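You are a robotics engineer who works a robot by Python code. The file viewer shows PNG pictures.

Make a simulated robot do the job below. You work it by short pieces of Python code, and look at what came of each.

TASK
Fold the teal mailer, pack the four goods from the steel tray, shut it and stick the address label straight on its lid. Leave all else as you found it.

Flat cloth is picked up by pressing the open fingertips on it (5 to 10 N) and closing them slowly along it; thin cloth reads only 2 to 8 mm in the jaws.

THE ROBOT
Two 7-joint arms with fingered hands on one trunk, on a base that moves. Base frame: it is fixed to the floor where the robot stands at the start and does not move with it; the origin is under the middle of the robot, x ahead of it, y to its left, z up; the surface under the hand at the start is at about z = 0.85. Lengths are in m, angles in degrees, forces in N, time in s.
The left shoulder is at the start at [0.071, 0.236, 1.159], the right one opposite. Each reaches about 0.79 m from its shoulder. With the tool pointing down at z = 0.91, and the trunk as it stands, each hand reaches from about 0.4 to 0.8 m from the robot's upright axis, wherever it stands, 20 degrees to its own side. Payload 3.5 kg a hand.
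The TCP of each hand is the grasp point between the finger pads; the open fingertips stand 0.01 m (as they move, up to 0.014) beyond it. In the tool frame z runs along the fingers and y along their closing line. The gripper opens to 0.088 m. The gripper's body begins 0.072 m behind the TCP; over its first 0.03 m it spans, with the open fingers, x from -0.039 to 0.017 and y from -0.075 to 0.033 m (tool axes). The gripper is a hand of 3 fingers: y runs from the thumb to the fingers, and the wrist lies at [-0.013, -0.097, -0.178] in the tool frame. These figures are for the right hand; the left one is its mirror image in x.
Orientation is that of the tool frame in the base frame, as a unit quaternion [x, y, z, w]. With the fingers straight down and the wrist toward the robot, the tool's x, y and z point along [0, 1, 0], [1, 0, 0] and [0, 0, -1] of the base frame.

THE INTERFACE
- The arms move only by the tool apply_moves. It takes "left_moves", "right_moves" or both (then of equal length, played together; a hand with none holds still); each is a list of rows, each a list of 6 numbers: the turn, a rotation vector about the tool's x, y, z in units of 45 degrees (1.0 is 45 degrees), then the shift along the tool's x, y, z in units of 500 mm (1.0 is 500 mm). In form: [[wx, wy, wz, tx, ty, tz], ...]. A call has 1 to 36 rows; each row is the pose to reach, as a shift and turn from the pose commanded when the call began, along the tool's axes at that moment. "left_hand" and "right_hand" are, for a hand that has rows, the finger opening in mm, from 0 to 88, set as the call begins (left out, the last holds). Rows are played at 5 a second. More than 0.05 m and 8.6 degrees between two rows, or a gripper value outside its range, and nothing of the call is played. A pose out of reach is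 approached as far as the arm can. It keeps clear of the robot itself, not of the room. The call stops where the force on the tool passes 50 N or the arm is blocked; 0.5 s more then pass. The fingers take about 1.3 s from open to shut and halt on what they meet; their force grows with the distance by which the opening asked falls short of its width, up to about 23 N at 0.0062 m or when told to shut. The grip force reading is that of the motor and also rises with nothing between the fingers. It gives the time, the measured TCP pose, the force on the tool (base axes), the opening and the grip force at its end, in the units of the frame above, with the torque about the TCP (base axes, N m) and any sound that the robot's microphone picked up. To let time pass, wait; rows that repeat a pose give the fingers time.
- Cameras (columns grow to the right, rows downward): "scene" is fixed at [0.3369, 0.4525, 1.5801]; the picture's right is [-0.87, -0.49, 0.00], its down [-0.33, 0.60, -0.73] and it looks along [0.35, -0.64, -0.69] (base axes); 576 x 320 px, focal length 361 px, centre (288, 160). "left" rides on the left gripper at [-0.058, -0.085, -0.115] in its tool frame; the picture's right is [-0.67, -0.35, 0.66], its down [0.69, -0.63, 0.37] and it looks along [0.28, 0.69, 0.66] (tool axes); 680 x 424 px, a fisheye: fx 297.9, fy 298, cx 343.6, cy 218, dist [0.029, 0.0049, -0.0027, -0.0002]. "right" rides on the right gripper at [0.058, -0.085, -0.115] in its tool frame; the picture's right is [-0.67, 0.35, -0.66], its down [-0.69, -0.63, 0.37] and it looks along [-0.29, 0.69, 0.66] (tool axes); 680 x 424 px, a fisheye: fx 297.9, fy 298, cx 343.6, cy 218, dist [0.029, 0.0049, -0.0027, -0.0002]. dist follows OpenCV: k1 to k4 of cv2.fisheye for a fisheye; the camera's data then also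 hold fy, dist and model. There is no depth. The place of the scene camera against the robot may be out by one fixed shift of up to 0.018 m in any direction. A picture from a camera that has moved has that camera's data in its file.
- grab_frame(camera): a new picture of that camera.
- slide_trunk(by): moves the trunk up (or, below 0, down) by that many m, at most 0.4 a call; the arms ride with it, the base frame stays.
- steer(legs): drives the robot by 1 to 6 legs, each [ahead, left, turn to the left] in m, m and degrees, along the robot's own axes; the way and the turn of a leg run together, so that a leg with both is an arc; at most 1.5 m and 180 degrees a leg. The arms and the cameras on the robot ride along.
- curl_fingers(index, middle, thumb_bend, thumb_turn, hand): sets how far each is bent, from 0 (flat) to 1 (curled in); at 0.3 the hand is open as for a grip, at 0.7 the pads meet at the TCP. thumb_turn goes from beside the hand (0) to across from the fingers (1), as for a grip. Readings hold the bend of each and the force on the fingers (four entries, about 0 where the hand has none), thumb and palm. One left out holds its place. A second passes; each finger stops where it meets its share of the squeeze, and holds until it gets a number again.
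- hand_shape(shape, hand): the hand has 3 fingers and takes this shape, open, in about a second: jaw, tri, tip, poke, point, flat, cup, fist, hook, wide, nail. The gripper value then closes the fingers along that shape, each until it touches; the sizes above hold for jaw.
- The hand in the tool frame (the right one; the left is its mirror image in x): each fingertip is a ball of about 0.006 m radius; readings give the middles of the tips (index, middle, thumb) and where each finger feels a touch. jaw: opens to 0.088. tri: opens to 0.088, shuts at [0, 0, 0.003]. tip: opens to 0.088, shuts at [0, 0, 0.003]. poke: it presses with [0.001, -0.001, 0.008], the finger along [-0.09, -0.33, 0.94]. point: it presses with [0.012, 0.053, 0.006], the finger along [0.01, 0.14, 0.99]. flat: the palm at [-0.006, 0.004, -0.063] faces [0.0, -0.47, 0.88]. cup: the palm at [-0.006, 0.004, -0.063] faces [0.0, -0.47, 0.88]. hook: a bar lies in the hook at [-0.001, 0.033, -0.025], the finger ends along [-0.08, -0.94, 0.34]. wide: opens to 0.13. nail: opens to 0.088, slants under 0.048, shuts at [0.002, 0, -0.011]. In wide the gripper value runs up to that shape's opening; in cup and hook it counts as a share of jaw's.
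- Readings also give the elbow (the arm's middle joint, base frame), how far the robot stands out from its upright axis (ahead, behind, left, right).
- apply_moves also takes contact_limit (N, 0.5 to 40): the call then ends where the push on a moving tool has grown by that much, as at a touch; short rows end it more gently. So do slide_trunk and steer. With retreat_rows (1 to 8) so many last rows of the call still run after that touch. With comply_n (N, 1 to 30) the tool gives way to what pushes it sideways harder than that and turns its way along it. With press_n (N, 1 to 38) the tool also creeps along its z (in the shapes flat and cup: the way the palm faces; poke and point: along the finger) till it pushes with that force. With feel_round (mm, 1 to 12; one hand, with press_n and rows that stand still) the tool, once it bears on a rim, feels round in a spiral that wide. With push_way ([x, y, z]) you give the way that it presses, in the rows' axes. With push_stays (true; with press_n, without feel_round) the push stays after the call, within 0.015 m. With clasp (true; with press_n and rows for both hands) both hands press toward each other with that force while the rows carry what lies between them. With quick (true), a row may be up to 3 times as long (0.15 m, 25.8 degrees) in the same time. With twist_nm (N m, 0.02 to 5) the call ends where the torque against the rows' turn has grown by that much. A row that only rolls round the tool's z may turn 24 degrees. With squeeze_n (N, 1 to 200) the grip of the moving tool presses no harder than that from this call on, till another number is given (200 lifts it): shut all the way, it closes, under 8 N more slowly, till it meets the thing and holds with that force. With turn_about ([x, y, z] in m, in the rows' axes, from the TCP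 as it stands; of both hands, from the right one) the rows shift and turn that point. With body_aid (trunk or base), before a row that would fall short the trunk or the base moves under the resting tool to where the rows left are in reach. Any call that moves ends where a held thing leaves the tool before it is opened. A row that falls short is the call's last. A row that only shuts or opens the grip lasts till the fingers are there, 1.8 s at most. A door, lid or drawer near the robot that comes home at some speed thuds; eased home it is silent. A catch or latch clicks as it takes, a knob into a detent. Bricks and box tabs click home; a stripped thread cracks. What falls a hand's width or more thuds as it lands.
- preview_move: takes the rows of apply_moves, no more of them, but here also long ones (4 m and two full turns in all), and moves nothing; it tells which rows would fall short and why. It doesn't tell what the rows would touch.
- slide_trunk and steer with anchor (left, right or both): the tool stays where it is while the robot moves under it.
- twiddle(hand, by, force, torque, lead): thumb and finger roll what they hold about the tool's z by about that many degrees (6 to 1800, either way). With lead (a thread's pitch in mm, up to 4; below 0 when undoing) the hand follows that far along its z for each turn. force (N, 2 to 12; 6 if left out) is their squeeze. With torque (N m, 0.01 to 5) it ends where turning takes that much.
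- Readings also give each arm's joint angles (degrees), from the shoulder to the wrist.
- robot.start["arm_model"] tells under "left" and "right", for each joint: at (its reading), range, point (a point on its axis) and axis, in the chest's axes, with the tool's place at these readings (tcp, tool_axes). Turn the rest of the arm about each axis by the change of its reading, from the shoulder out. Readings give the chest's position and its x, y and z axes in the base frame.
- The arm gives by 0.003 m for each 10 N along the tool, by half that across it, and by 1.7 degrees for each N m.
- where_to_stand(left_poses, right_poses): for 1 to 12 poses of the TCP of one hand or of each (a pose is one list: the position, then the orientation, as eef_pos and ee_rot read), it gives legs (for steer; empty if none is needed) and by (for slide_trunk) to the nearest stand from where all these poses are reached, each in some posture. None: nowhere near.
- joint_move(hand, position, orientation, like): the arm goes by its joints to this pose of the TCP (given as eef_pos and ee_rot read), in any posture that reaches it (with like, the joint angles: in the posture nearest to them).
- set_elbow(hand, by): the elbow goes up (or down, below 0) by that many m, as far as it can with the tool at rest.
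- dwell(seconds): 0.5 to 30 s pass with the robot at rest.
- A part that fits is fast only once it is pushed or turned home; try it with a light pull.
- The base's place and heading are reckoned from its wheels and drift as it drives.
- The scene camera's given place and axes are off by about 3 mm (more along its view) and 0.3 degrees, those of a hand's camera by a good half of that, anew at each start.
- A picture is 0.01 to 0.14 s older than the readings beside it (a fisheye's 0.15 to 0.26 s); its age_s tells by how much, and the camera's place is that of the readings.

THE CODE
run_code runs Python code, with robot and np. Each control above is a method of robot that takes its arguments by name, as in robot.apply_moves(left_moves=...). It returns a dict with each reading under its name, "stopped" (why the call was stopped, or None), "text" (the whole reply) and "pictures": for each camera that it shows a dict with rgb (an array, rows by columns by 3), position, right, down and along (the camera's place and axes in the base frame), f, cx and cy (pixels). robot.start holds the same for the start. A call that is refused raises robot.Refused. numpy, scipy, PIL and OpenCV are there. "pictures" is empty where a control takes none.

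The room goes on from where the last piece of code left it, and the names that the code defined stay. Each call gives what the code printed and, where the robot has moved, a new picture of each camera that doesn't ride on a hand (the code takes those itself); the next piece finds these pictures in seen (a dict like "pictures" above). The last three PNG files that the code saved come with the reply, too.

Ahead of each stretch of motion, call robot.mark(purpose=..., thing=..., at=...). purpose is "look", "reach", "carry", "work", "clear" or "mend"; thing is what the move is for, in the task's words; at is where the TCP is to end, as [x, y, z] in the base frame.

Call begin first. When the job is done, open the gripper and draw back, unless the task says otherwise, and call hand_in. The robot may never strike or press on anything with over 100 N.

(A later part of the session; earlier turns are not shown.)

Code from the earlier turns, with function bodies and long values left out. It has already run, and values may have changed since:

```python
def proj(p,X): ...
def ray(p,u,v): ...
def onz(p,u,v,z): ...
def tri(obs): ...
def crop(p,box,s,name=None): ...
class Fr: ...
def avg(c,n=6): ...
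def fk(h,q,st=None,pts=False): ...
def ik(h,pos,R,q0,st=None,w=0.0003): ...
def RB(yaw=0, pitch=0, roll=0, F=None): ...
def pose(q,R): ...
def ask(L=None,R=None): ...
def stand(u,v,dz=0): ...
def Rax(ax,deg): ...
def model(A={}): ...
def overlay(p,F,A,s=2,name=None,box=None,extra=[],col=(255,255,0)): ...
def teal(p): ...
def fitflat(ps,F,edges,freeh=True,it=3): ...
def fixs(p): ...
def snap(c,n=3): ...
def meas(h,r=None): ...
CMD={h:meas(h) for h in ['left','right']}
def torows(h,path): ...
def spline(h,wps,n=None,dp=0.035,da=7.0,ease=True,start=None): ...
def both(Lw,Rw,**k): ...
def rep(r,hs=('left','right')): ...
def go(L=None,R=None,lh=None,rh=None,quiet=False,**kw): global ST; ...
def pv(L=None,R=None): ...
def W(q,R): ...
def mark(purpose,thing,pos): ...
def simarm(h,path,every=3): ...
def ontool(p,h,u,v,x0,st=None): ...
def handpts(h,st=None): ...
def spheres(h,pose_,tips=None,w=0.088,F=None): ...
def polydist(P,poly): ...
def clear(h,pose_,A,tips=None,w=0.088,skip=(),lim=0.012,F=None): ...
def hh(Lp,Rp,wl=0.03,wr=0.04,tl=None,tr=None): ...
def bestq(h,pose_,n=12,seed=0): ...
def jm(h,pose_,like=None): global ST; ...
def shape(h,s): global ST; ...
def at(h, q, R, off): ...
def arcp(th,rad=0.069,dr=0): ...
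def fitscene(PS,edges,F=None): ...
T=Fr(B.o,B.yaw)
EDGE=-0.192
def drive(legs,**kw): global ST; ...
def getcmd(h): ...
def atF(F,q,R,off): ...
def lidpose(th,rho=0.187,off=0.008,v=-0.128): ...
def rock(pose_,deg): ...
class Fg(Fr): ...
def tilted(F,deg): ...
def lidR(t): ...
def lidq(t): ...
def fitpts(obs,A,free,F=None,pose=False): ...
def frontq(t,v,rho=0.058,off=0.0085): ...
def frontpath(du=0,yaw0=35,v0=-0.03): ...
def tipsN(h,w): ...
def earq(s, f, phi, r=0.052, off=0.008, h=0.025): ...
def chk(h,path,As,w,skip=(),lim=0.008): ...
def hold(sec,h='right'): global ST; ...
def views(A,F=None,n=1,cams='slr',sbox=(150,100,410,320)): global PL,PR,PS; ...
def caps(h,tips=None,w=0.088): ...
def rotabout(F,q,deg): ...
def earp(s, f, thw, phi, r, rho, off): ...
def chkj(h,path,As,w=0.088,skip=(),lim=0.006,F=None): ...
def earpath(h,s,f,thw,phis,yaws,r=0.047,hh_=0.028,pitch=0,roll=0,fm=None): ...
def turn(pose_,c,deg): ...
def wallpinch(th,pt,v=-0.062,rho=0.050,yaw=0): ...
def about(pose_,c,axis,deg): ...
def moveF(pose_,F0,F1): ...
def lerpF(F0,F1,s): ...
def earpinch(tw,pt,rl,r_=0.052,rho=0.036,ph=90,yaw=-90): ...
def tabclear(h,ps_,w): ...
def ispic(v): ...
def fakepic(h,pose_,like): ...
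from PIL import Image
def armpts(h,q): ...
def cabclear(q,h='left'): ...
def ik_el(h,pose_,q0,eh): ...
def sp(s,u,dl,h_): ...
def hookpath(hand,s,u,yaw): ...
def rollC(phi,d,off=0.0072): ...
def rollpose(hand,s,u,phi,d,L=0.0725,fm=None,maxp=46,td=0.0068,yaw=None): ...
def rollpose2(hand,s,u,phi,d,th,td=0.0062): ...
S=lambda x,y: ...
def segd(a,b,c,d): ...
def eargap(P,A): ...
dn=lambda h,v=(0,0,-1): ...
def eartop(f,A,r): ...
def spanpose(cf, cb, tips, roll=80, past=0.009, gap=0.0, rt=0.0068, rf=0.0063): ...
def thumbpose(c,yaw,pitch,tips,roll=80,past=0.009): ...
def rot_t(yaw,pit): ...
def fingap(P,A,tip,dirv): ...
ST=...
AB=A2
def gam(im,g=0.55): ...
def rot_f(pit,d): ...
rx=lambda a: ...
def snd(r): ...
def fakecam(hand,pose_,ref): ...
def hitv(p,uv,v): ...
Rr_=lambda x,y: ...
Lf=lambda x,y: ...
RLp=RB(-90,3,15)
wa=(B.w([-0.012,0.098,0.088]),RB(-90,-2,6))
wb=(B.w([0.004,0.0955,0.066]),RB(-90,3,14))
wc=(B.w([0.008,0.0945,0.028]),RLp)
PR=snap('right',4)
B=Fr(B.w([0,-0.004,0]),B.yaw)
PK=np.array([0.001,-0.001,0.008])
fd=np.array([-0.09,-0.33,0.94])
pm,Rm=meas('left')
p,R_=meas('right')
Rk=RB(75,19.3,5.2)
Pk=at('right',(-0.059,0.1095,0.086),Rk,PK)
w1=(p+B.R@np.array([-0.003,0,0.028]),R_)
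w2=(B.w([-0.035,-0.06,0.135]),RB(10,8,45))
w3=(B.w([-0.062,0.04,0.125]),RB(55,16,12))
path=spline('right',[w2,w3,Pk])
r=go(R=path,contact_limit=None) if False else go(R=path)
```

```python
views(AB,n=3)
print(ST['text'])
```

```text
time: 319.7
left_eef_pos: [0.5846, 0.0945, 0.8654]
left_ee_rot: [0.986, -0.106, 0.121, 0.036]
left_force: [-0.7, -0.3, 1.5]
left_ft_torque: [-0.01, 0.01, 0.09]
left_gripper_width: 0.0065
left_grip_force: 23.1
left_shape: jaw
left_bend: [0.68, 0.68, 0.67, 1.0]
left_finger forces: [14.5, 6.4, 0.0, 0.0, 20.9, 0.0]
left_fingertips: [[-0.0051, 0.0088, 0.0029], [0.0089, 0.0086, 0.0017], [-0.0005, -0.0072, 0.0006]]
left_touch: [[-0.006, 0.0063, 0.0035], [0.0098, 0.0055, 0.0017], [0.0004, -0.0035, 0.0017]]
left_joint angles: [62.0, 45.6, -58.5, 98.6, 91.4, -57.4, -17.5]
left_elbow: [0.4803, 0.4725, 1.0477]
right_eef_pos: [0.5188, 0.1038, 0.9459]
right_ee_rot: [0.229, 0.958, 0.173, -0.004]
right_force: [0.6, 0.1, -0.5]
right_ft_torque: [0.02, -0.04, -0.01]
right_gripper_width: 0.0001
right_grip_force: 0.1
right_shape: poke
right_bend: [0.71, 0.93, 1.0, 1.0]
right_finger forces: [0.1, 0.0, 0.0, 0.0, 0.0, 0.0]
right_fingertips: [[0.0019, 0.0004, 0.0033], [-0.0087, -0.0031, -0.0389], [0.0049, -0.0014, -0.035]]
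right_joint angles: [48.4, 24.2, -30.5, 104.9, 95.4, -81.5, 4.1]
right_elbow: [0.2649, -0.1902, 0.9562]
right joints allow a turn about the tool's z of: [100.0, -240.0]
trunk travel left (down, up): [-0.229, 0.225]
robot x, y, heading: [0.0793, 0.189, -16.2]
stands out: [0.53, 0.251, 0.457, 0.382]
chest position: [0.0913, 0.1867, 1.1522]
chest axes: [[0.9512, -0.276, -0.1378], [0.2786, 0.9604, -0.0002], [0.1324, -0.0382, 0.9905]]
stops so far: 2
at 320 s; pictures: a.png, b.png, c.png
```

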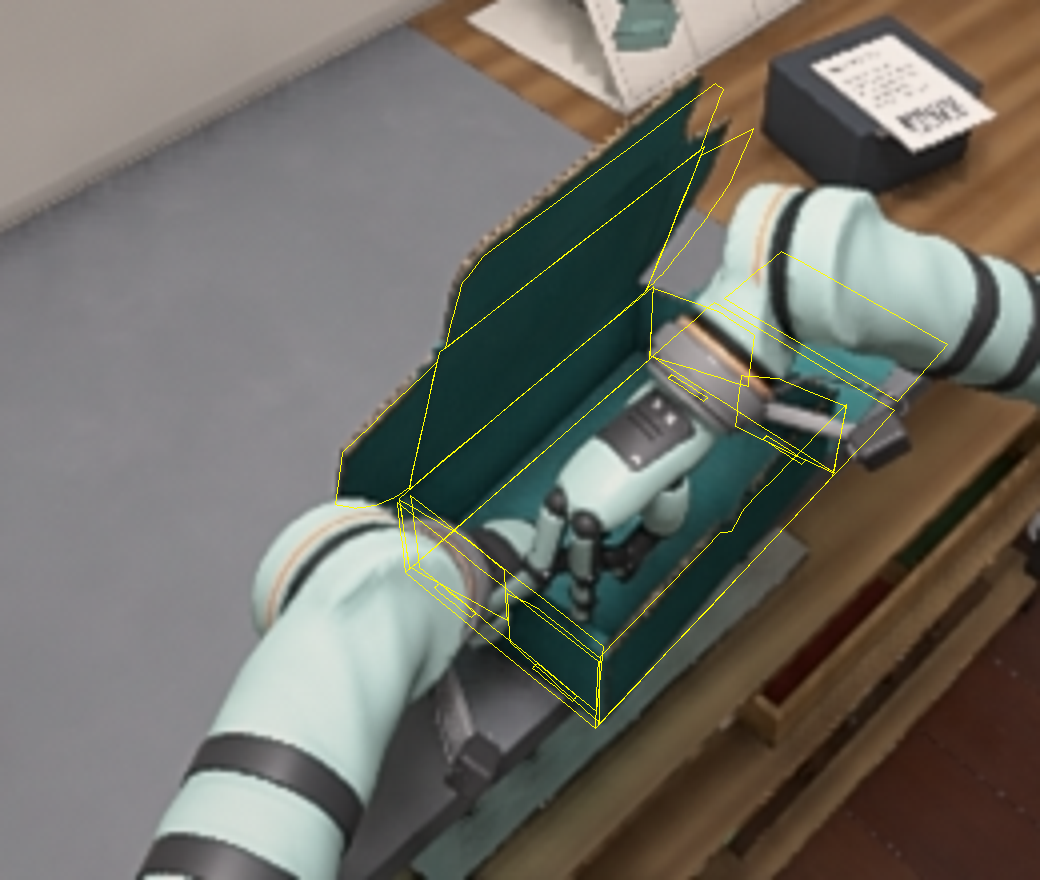

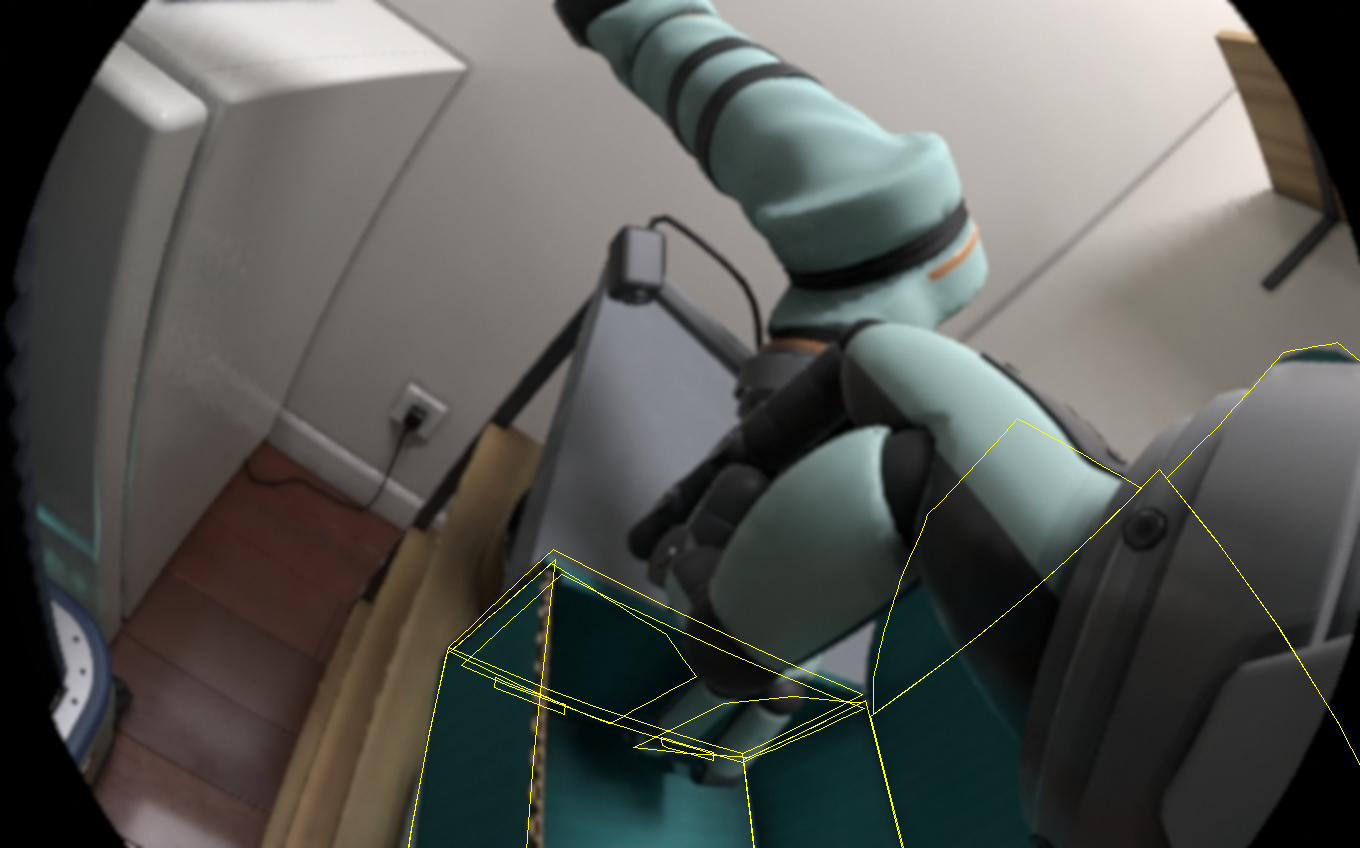

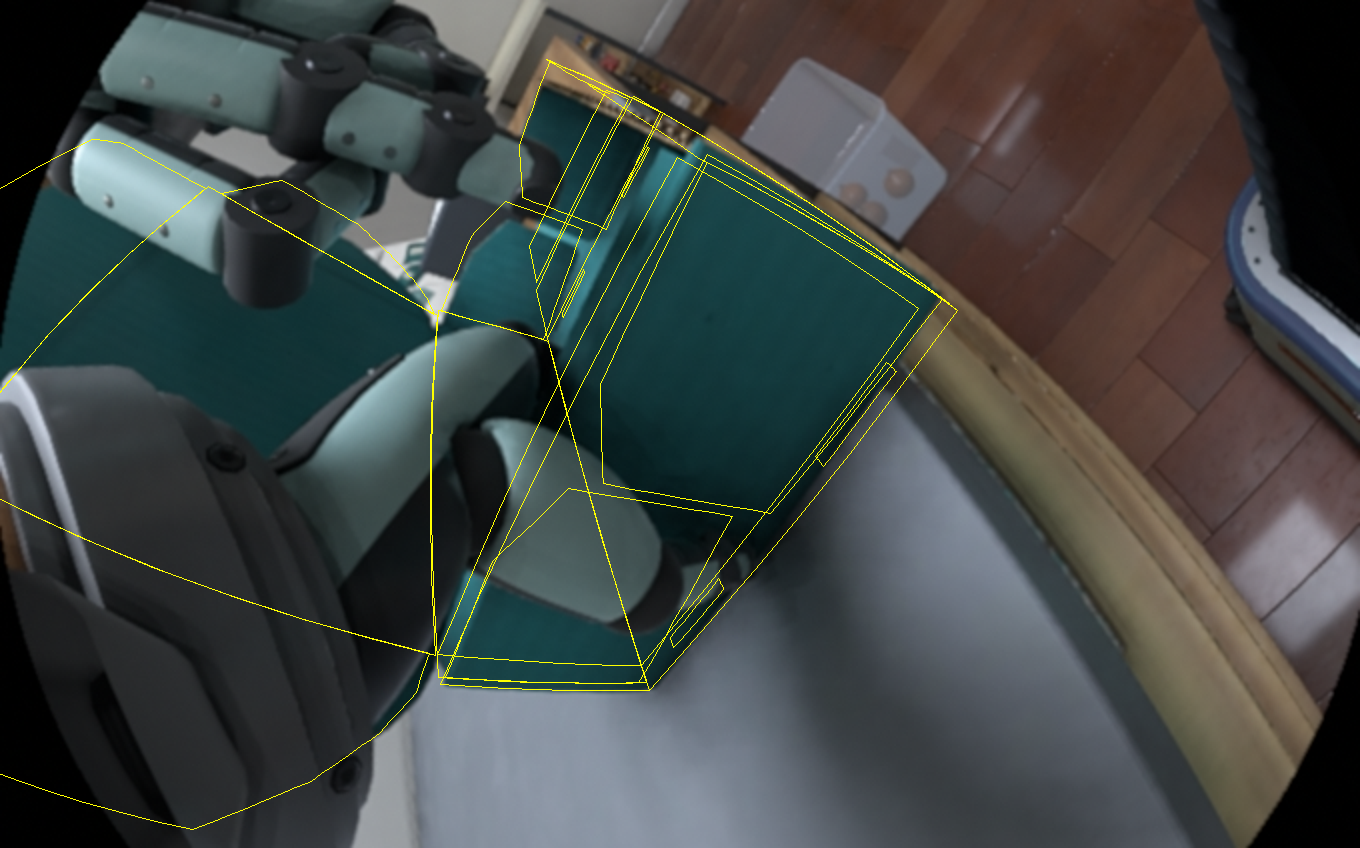

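```python
PR=snap('right',8); PL=snap('left',8); PS=snap('scene',8)
def zoom(p,box,s,name,g=0.55,gain=1.0):
    im=Image.fromarray(p['rgb']).crop(box); im=im.resize((int(im.width*s),int(im.height*s)),Image.BICUBIC)
    a=np.clip(((np.asarray(im)/255.)**g)*gain,0,1); Image.fromarray((a*255).astype(np.uint8)).save(name)
zoom(PR,(190,260,450,424),5,'a.png',0.5,1.3)
zoom(PL,(200,10,500,360),3.5,'b.png',0.6,1.2)
zoom(PS,(190,100,390,300),6,'c.png',0.7,1.1)
```

```text
at 320 s; pictures: a.png, b.png, c.png
```

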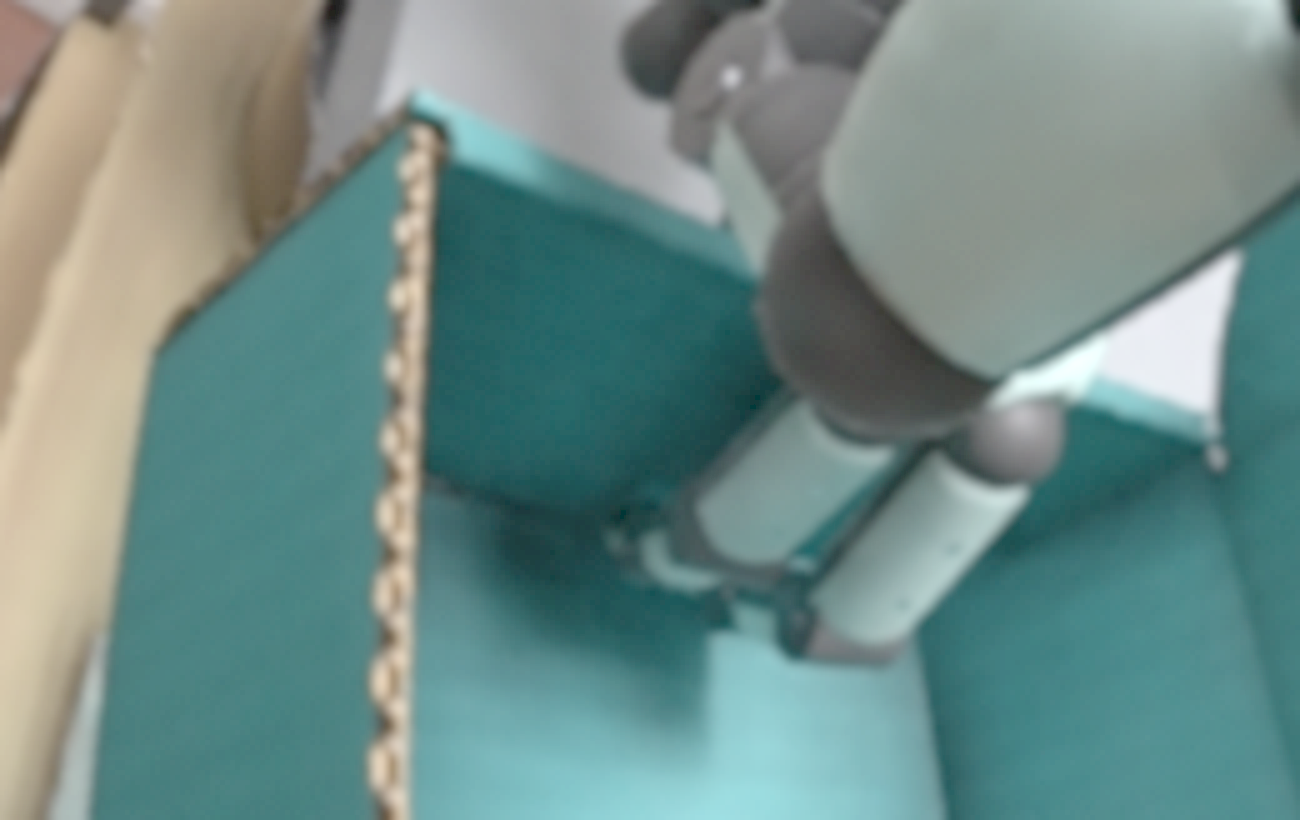

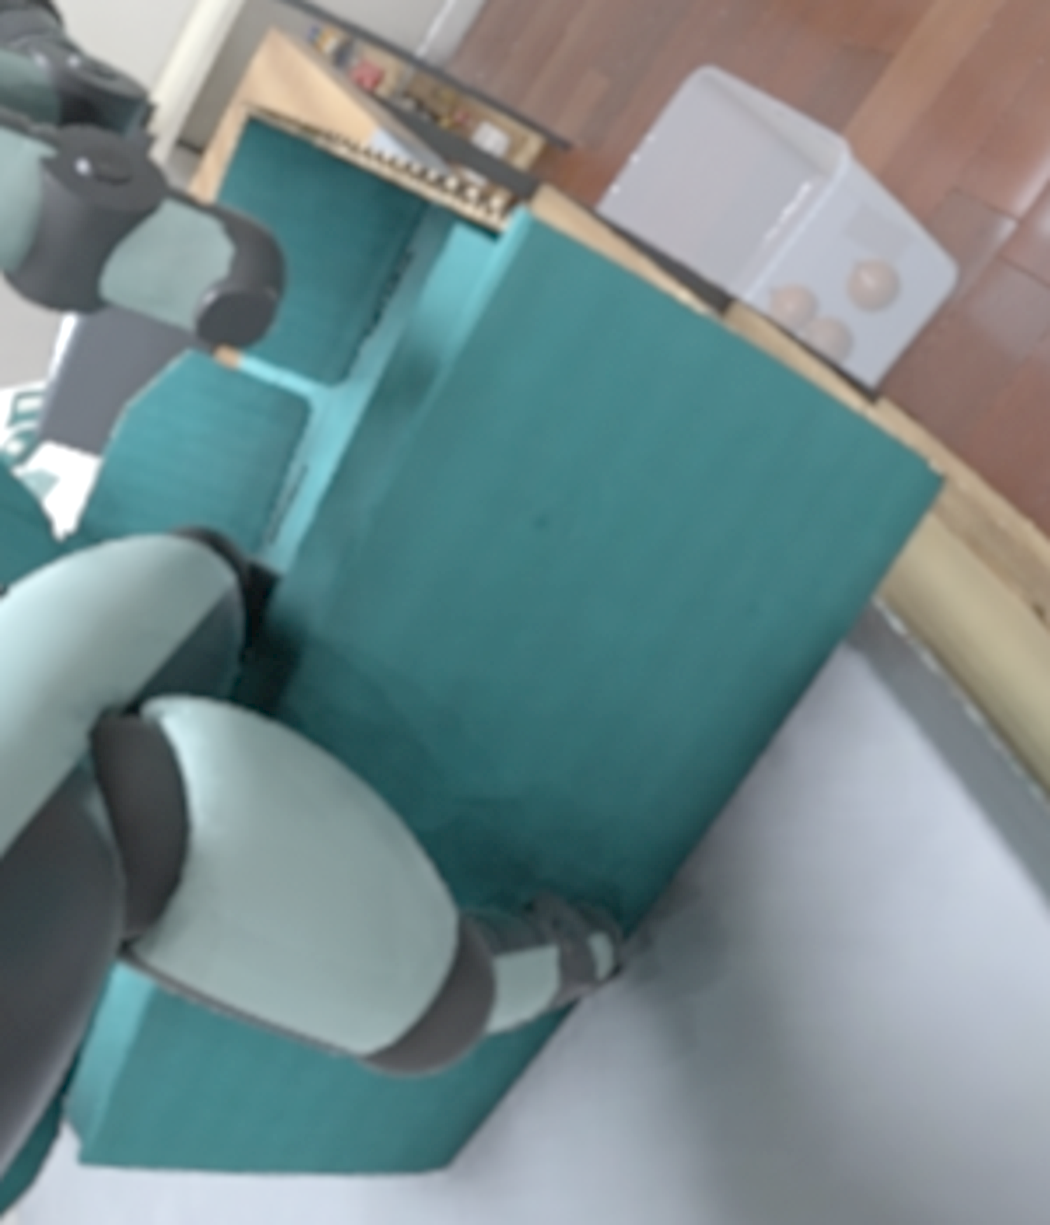

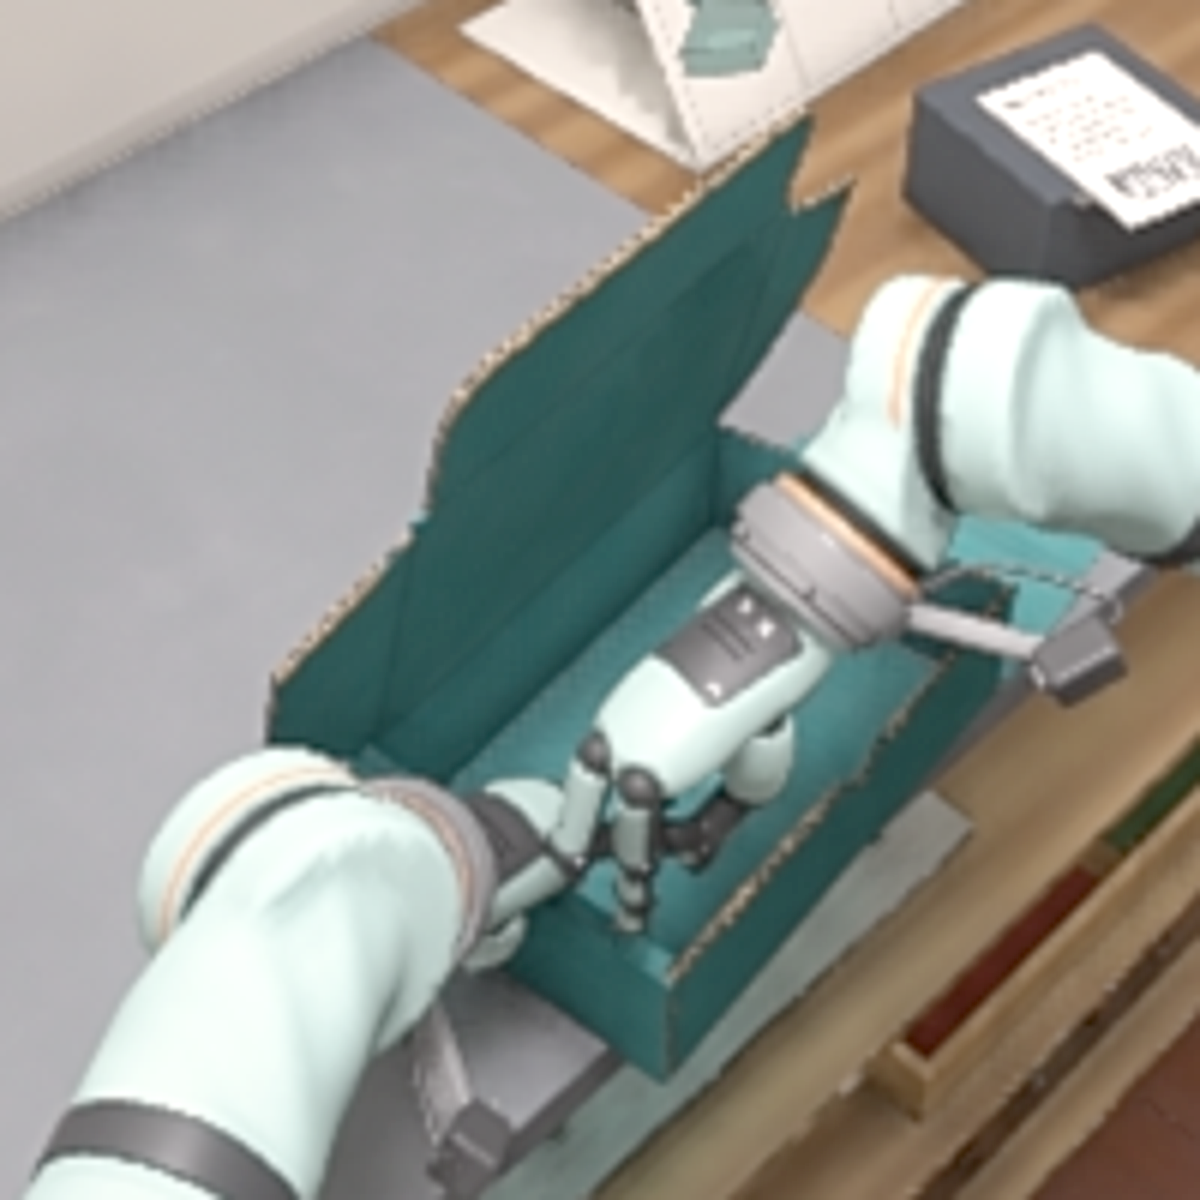

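```python
ZR=lambda x,y:(190+x/5,260+y/5)
ZL=lambda x,y:(200+x/3.5,10+y/3.5)
obs=[(PR,'base',3,*ZR(160,350)),(PR,'sL',1,*ZR(412,97)),(PR,'sL',2,*ZR(1212,420)),
     (PL,'sL',1,*ZL(527,207)),(PL,'base',3,*ZL(944,478)),(PL,'base',2,*ZL(445,1170)),(PL,'sL',2,*ZL(80,1163)),(PL,'front',1,*ZL(247,112)),
     (PS,'base',3,*S(664,1081)),(PS,'back',1,*S(720,428))]
A2,F2=fitpts(obs,AB,['sL','front','back'],pose=True)
print(T.l(F2.o).round(4),F2.yaw-T.yaw)
def tri2(l):
    return tri(l)
print(PK)
print('camL',F2.l(PL['position']),'camR',F2.l(PR['position']))
```

```text
{'sL': np.float64(89.6), 'front': np.float64(94.1), 'back': np.float64(90.0), 'du': np.float64(4.3), 'dv': np.float64(-2.1), 'dyaw': np.float64(2.8)} res mm [1. 0. 1. 1. 2. 1. 0. 0. 1. 0. 1. 1. 1. 1. 4. 1. 1. 1. 1. 3.]
[-0.1305 -0.0476  0.    ] 6.3624140975962025
[ 0.001 -0.001  0.008]
camL [-0.07169123  0.20692646  0.1073    ] camR [-0.13713261  0.01336349  0.1803    ]
at 320 s; pictures: none, as the robot has not moved
```

```python
B=F2; AB.update(sL=90,front=92,back=90)
from PIL import ImageDraw
def zoom(p,box,s,name,g=0.55,gain=1.0,lines=None,F=None):
    F=F or B
    im=Image.fromarray(p['rgb']).crop(box); im=im.resize((int(im.width*s),int(im.height*s)),Image.BICUBIC)
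    a=np.clip(((np.asarray(im)/255.)**g)*gain,0,1); im=Image.fromarray((a*255).astype(np.uint8))
    if lines:
        d=ImageDraw.Draw(im)
        for (q0,q1,col) in lines:
            pts=np.linspace(q0,q1,12); uv=(proj(p,F.w(pts))+0.5-np.array(box[:2]))*s
            for x in uv: d.ellipse([x[0]-1.5,x[1]-1.5,x[0]+1.5,x[1]+1.5],fill=col)
    im.save(name); return im
ln=[((-0.074,0.1165,0.069),(0.074,0.1165,0.069),(255,255,0)),((-0.074,0.1085,0.069),(0.074,0.1085,0.069),(255,0,0)),((-0.074,0.1085,0.0),(0.074,0.1085,0.0),(255,0,255)),((-0.074,0.1165,-0.002),(0.074,0.1165,-0.002),(0,0,255))]
zoom(PR,(255,265,365,385),10,'a.png',0.5,1.4,ln)
zoom(PL,(270,40,380,170),9,'b.png',0.7,1.5,ln)
zoom(PL,(200,260,350,360),8,'c.png',0.7,1.5,ln)
```

```text
at 320 s; pictures: a.png, b.png, c.png
```

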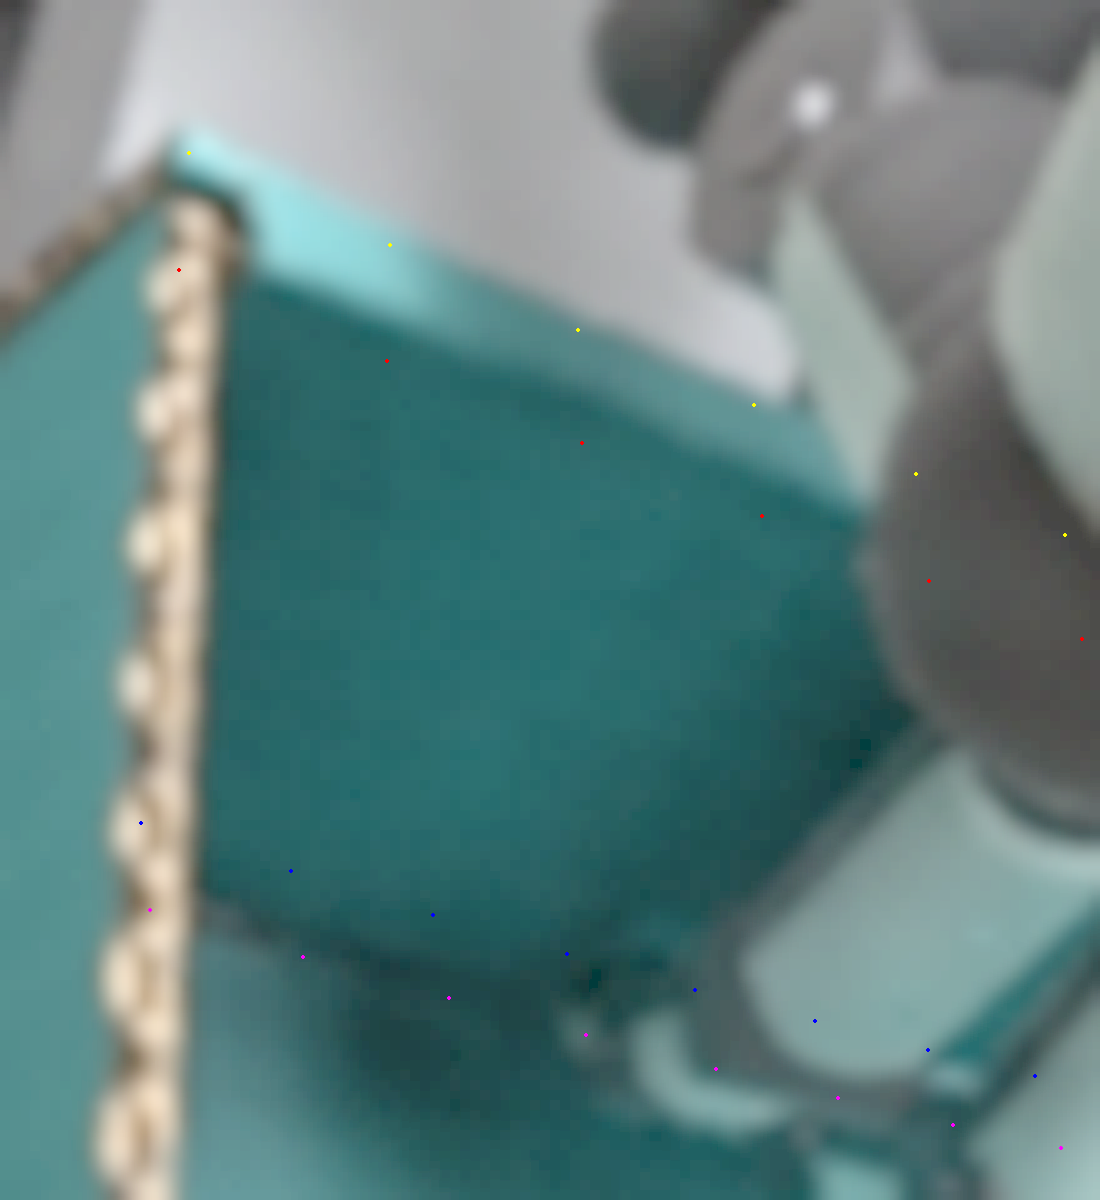

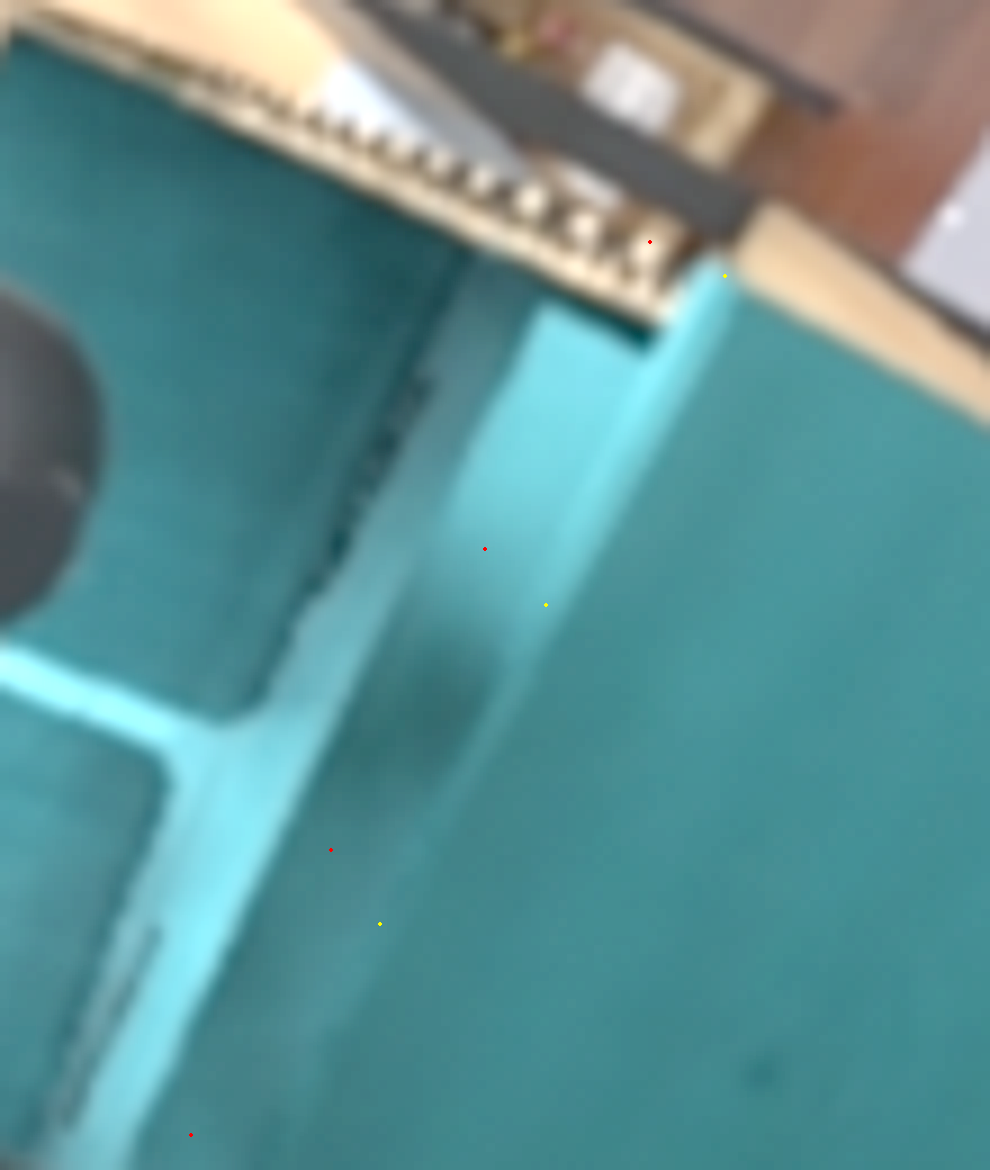

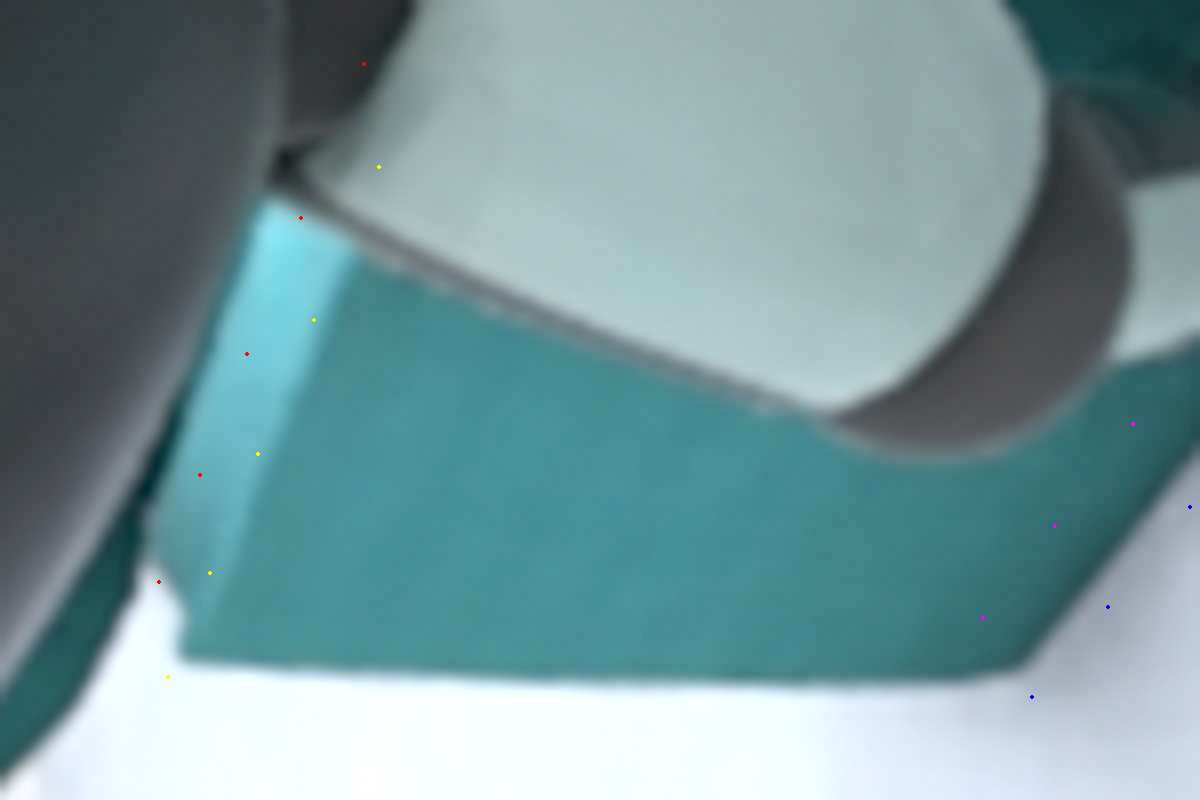

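```python
Za=lambda x,y:(255+x/10-0.5,265+y/10-0.5)
Zb=lambda x,y:(270+x/9-0.5,40+y/9-0.5)
Zc=lambda x,y:(200+x/8-0.5,260+y/8-0.5)
def plane(p,pts):
    Rr=np.array([ray(p,*x) for x in pts]); n=np.linalg.svd(Rr)[2][-1]; return n,n@p['position']
def line2(pl1,pl2,us,F=None):
    F=F or B; out=[]
    for u in us:
        e=F.R[:,0]; X=np.linalg.solve(np.array([pl1[0],pl2[0],e]),[pl1[1],pl2[1],e@F.o+u]); out.append(F.l(X).round(4))
    return np.array(out)
innerR=plane(PR,[Za(255,280),Za(560,395),Za(860,515),(190+1100/5-.5,260+402/5-.5),(190+1200/5-.5,260+440/5-.5)])
innerL=plane(PL,[Zb(545,305),Zb(300,810),Zb(135,1150),Zc(265,200),Zc(150,515)])
outerR=plane(PR,[Za(190,125),Za(430,248),Za(770,398),(190+1105/5-.5,260+378/5-.5),(190+1212/5-.5,260+418/5-.5)])
outerL=plane(PL,[Zb(738,275),Zb(545,650),Zb(330,1040),Zc(355,255),Zc(210,630)])
print('inner',line2(innerR,innerL,[-0.06,0,0.06]))
print('outer',line2(outerR,outerL,[-0.06,0,0.06]))
print('left tips',B.l(meas('left',ST)[0]+np.array(ST['left_fingertips'])@meas('left',ST)[1].T).round(4))
print('left touch',B.l(meas('left',ST)[0]+np.array(ST['left_touch'])@meas('left',ST)[1].T).round(4))
print('right tips',B.l(meas('right',ST)[0]+np.array(ST['right_fingertips'])@meas('right',ST)[1].T).round(4))
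```

```text
inner [[-0.06    0.1087  0.0712]
 [ 0.      0.1096  0.0717]
 [ 0.06    0.1105  0.0721]]
outer [[-0.06    0.1179  0.0691]
 [ 0.      0.1182  0.0689]
 [ 0.06    0.1185  0.0687]]
left tips [[0.0057 0.1065 0.0097]
 [0.019  0.1063 0.0143]
 [0.0103 0.1224 0.0124]]
left touch [[0.0051 0.109  0.0088]
 [0.02   0.1094 0.0144]
 [0.0113 0.1187 0.0117]]
right tips [[-0.0578  0.1151  0.0911]
 [-0.0492  0.0947  0.1287]
 [-0.0617  0.1013  0.1268]]
at 320 s; pictures: none, as the robot has not moved
```

```python
Rk=RB(75,19.3,5.2)
TIPK=np.array([0.0019,0.0004,0.0033])
for u in (-0.058,-0.052,-0.046,-0.04):
    P=at('right',(u,0.1112,0.074),Rk,TIPK)
    print(u,hh(CMD['left'],P,0.007,0.0,tl=np.array(ST['left_fingertips']),tr=np.array(ST['right_fingertips'])), T.l(B.w((u,0.116,0)))[0]-EDGE)
print(B.l(CMD['left'][0]),B.l(meas('left',ST)[0]),B.l(CMD['right'][0]))
```

```text
-0.058 (7, 'palm', 'f1a') -0.008983855263134694
-0.052 (3, 'palm', 'f1a') -0.0030208102909441703
-0.046 (-2, 'palm', 'f1a') 0.002942234681246242
-0.04 (-5, 'palm', 'f1a') 0.008905279653436765
[0.00779214 0.11516228 0.0140088 ] [0.01031785 0.11528111 0.0134    ] [-0.05667689  0.11238105  0.09376431]
at 320 s; pictures: none, as the robot has not moved
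```

```python
P=at('right',(-0.052,0.1112,0.0712+0.006+0.002),Rk,TIPK)
mark('work','teal mailer: press left inner wall down',P[0])
r=go(R=spline('right',[P],n=2,ease=False),quiet=True); snd(r)
print(B.l(meas('right',r)[0]+meas('right',r)[1]@np.array(r['right_fingertips'][0])).round(4),np.array(r['right_force'])@B.R)
r=go(R=[P]*8,press_n=36,push_way=dn('right'),push_stays=True,quiet=True); rep(r); snd(r)
PR1=snap('right',5); PL1=snap('left',5)
zoom(PR1,(215,255,395,424),6,'a.png',0.5,1.4,ln)
zoom(PL1,(270,40,380,170),9,'b.png',0.7,1.5,ln)
zoom(PL1,(200,260,350,360),8,'c.png',0.7,1.5,ln)
```

```text
[-0.0517  0.1121  0.0795] [-0.60069356  1.11317889 -0.3       ]
L tcp [0.0084 0.1152 0.0144] err [ 0.6 -0.   0.4] F [ 3.2 -2.3  1.9] w 0.0064 g 22.8 ff [16.5, 6.3, 0.1, 0.0, 21.0, 0.0] 
   tips [[0.0032, 0.1066, 0.0102], [0.0175, 0.1054, 0.014], [0.0084, 0.1223, 0.0134]] q [62, 45, -58, 98, 92, -57, -18] elb [-0.16  0.47  0.2 ]
R tcp [-0.0512  0.1115  0.0749] err [0. 0. 0.] F [-0.3  3.7 35.4] w 0.0001 g 0.1 ff [34.3, 0.1, 0.0, 0.0, 0.0, 0.0] 
   tips [[-0.0515, 0.1136, 0.0728], [-0.0436, 0.0927, 0.1093], [-0.0563, 0.0987, 0.1075]] q [47, 23, -30, 100, 99, -80, -5] elb [-0.26 -0.22  0.1 ]
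t 322.6 | left_touch: [[-0.0062, 0.0061, 0.0034], [0.0089, 0.0049, 0.002], [-0.0004, -0.0036, 0.0018]] | right_touch: [[0.0008, 0.0009, 0.0057], -, -] | right joints allow a turn about the tool's z of: [110.0, -230.0]
at 323 s; pictures: scene, a.png, b.png, c.png
```

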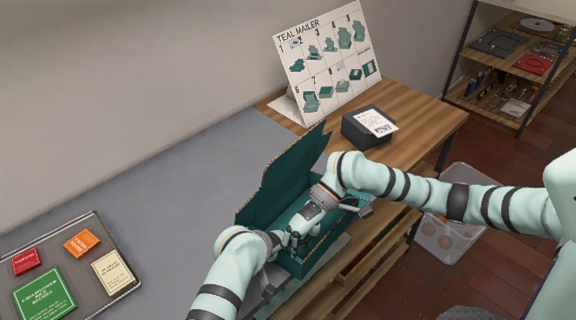

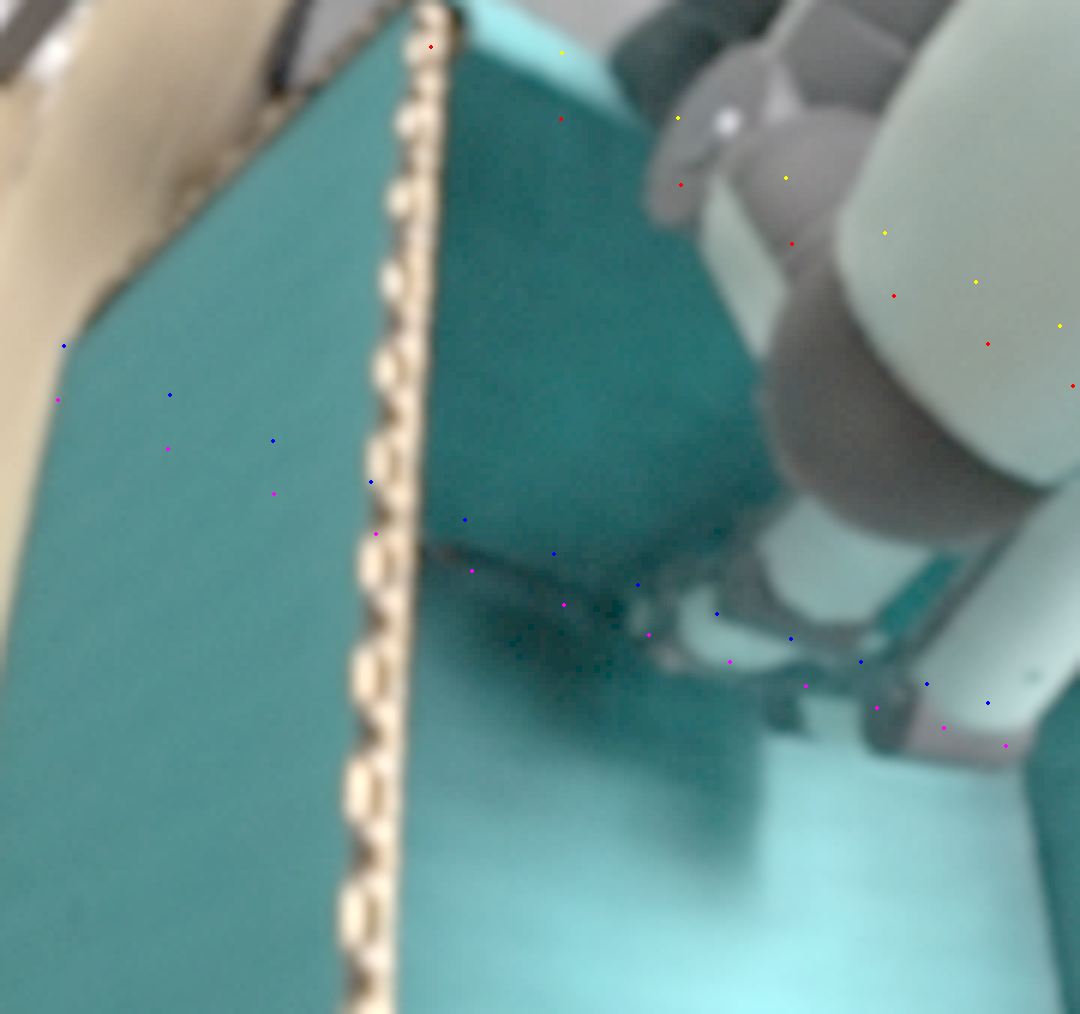

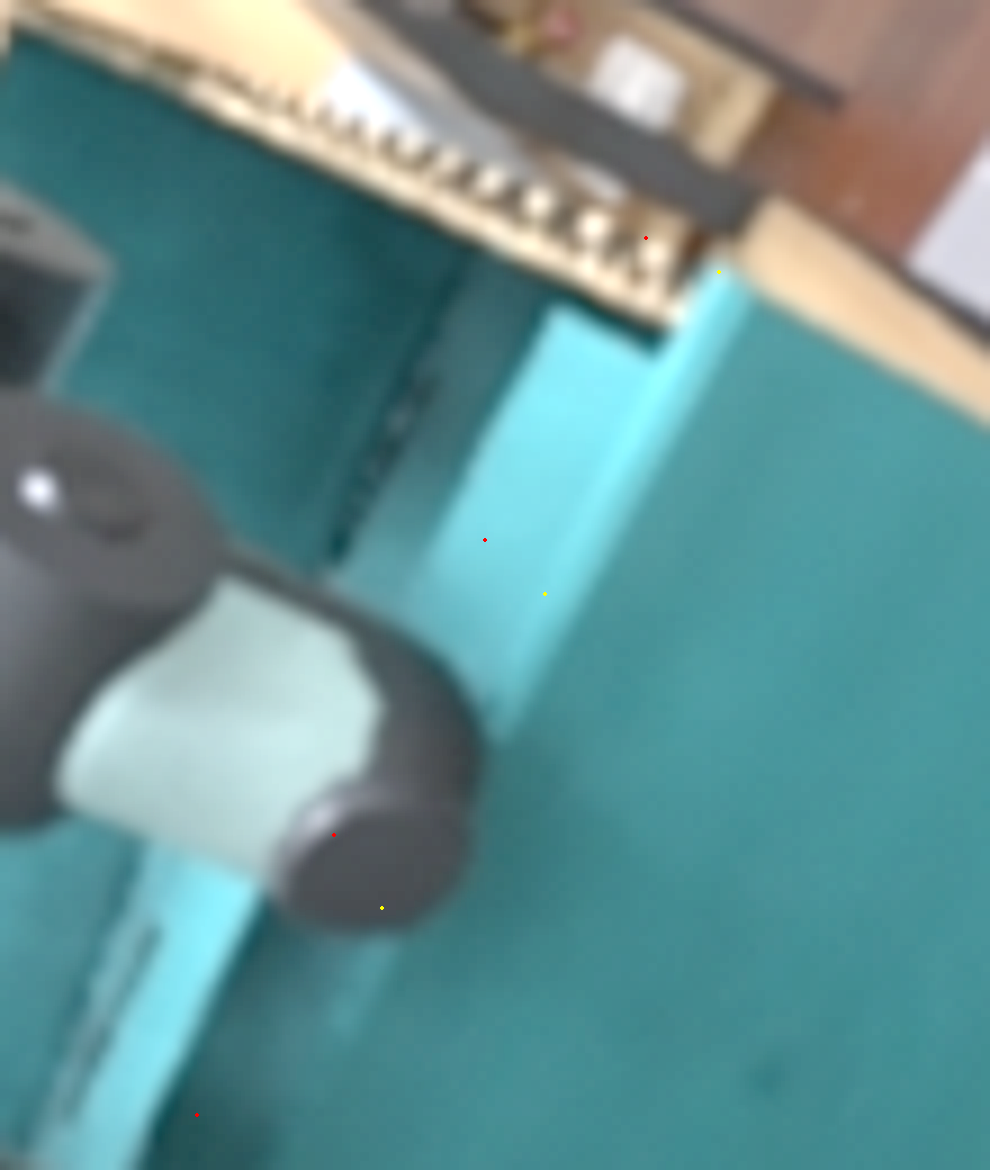

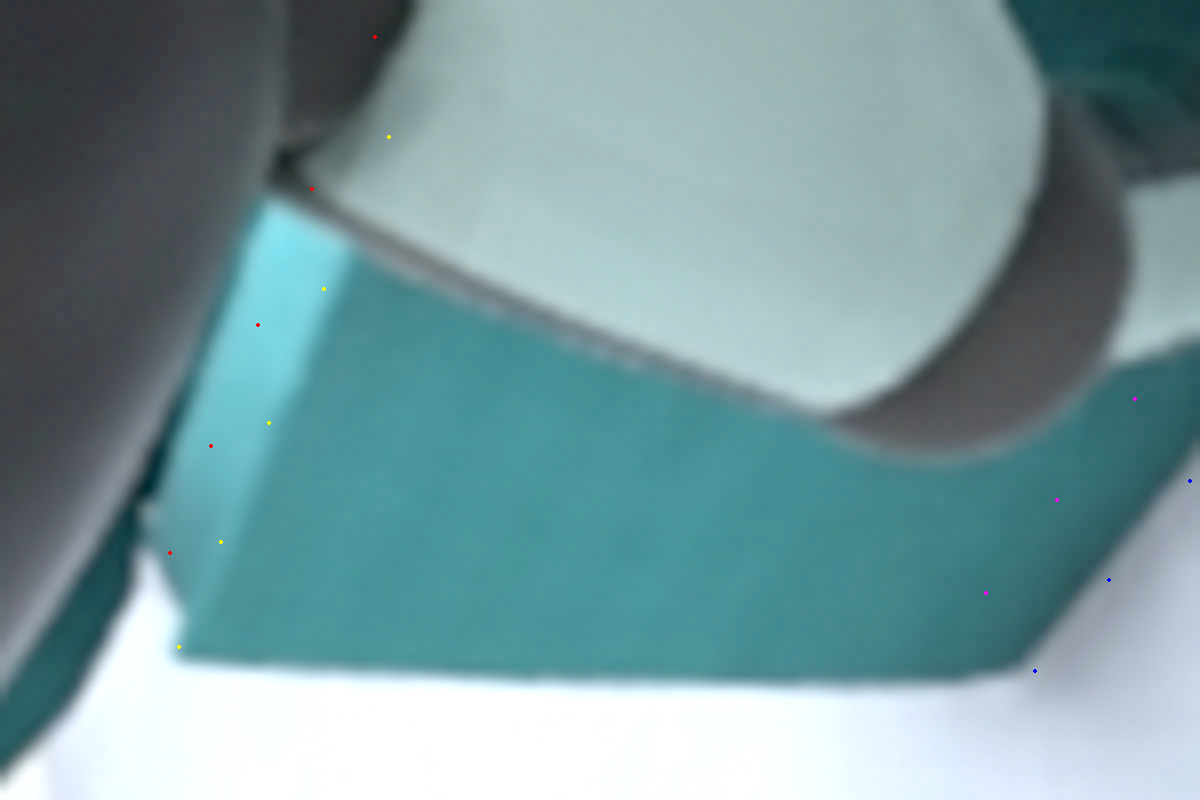

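```python
mark('work','teal mailer: seat left tabs',CMD['left'][0])
r=go(L=[CMD['left']]*5,squeeze_n=4,quiet=True); rep(r); snd(r)
PR2=snap('right',5); PL2=snap('left',5)
zoom(PR2,(215,255,395,424),6,'a.png',0.5,1.4,ln)
zoom(PL2,(270,40,380,170),9,'b.png',0.7,1.5,ln)
zoom(PL2,(200,260,350,360),8,'c.png',0.7,1.5,ln)
```

```text
L tcp [0.0056 0.1161 0.0137] err [-2.2  0.9 -0.3] F [ 1.5 -2.5  1.1] w 0.0073 g 3.7 ff [4.1, 0.9, 0.0, 0.0, 2.8, 0.1] 
   tips [[0.0009, 0.1063, 0.0097], [0.0151, 0.1054, 0.0133], [0.0065, 0.1242, 0.0109]] q [62, 45, -58, 98, 92, -57, -18] elb [-0.16  0.47  0.2 ]
R tcp [-0.051   0.113   0.0759] err [0.2 1.4 1. ] F [-1.4  6.9 37.3] w 0.0001 g 0.0 ff [36.5, 0.0, 0.0, 0.1, 0.0, 0.0] 
   tips [[-0.0527, 0.1157, 0.0735], [-0.0434, 0.0942, 0.1103], [-0.0571, 0.0987, 0.1077]] q [47, 23, -30, 100, 99, -80, -5] elb [-0.26 -0.22  0.1 ]
t 324.1 | left_touch: [[-0.0052, 0.0061, 0.0029], [0.009, 0.0063, 0.0031], [0.0009, -0.0026, 0.0023]] | right_touch: [[0.0011, -0.0012, 0.0039], -, -] | left joints allow a turn about the tool's z of: [140.0, -120.0]
at 324 s; pictures: scene, a.png, b.png, c.png
```

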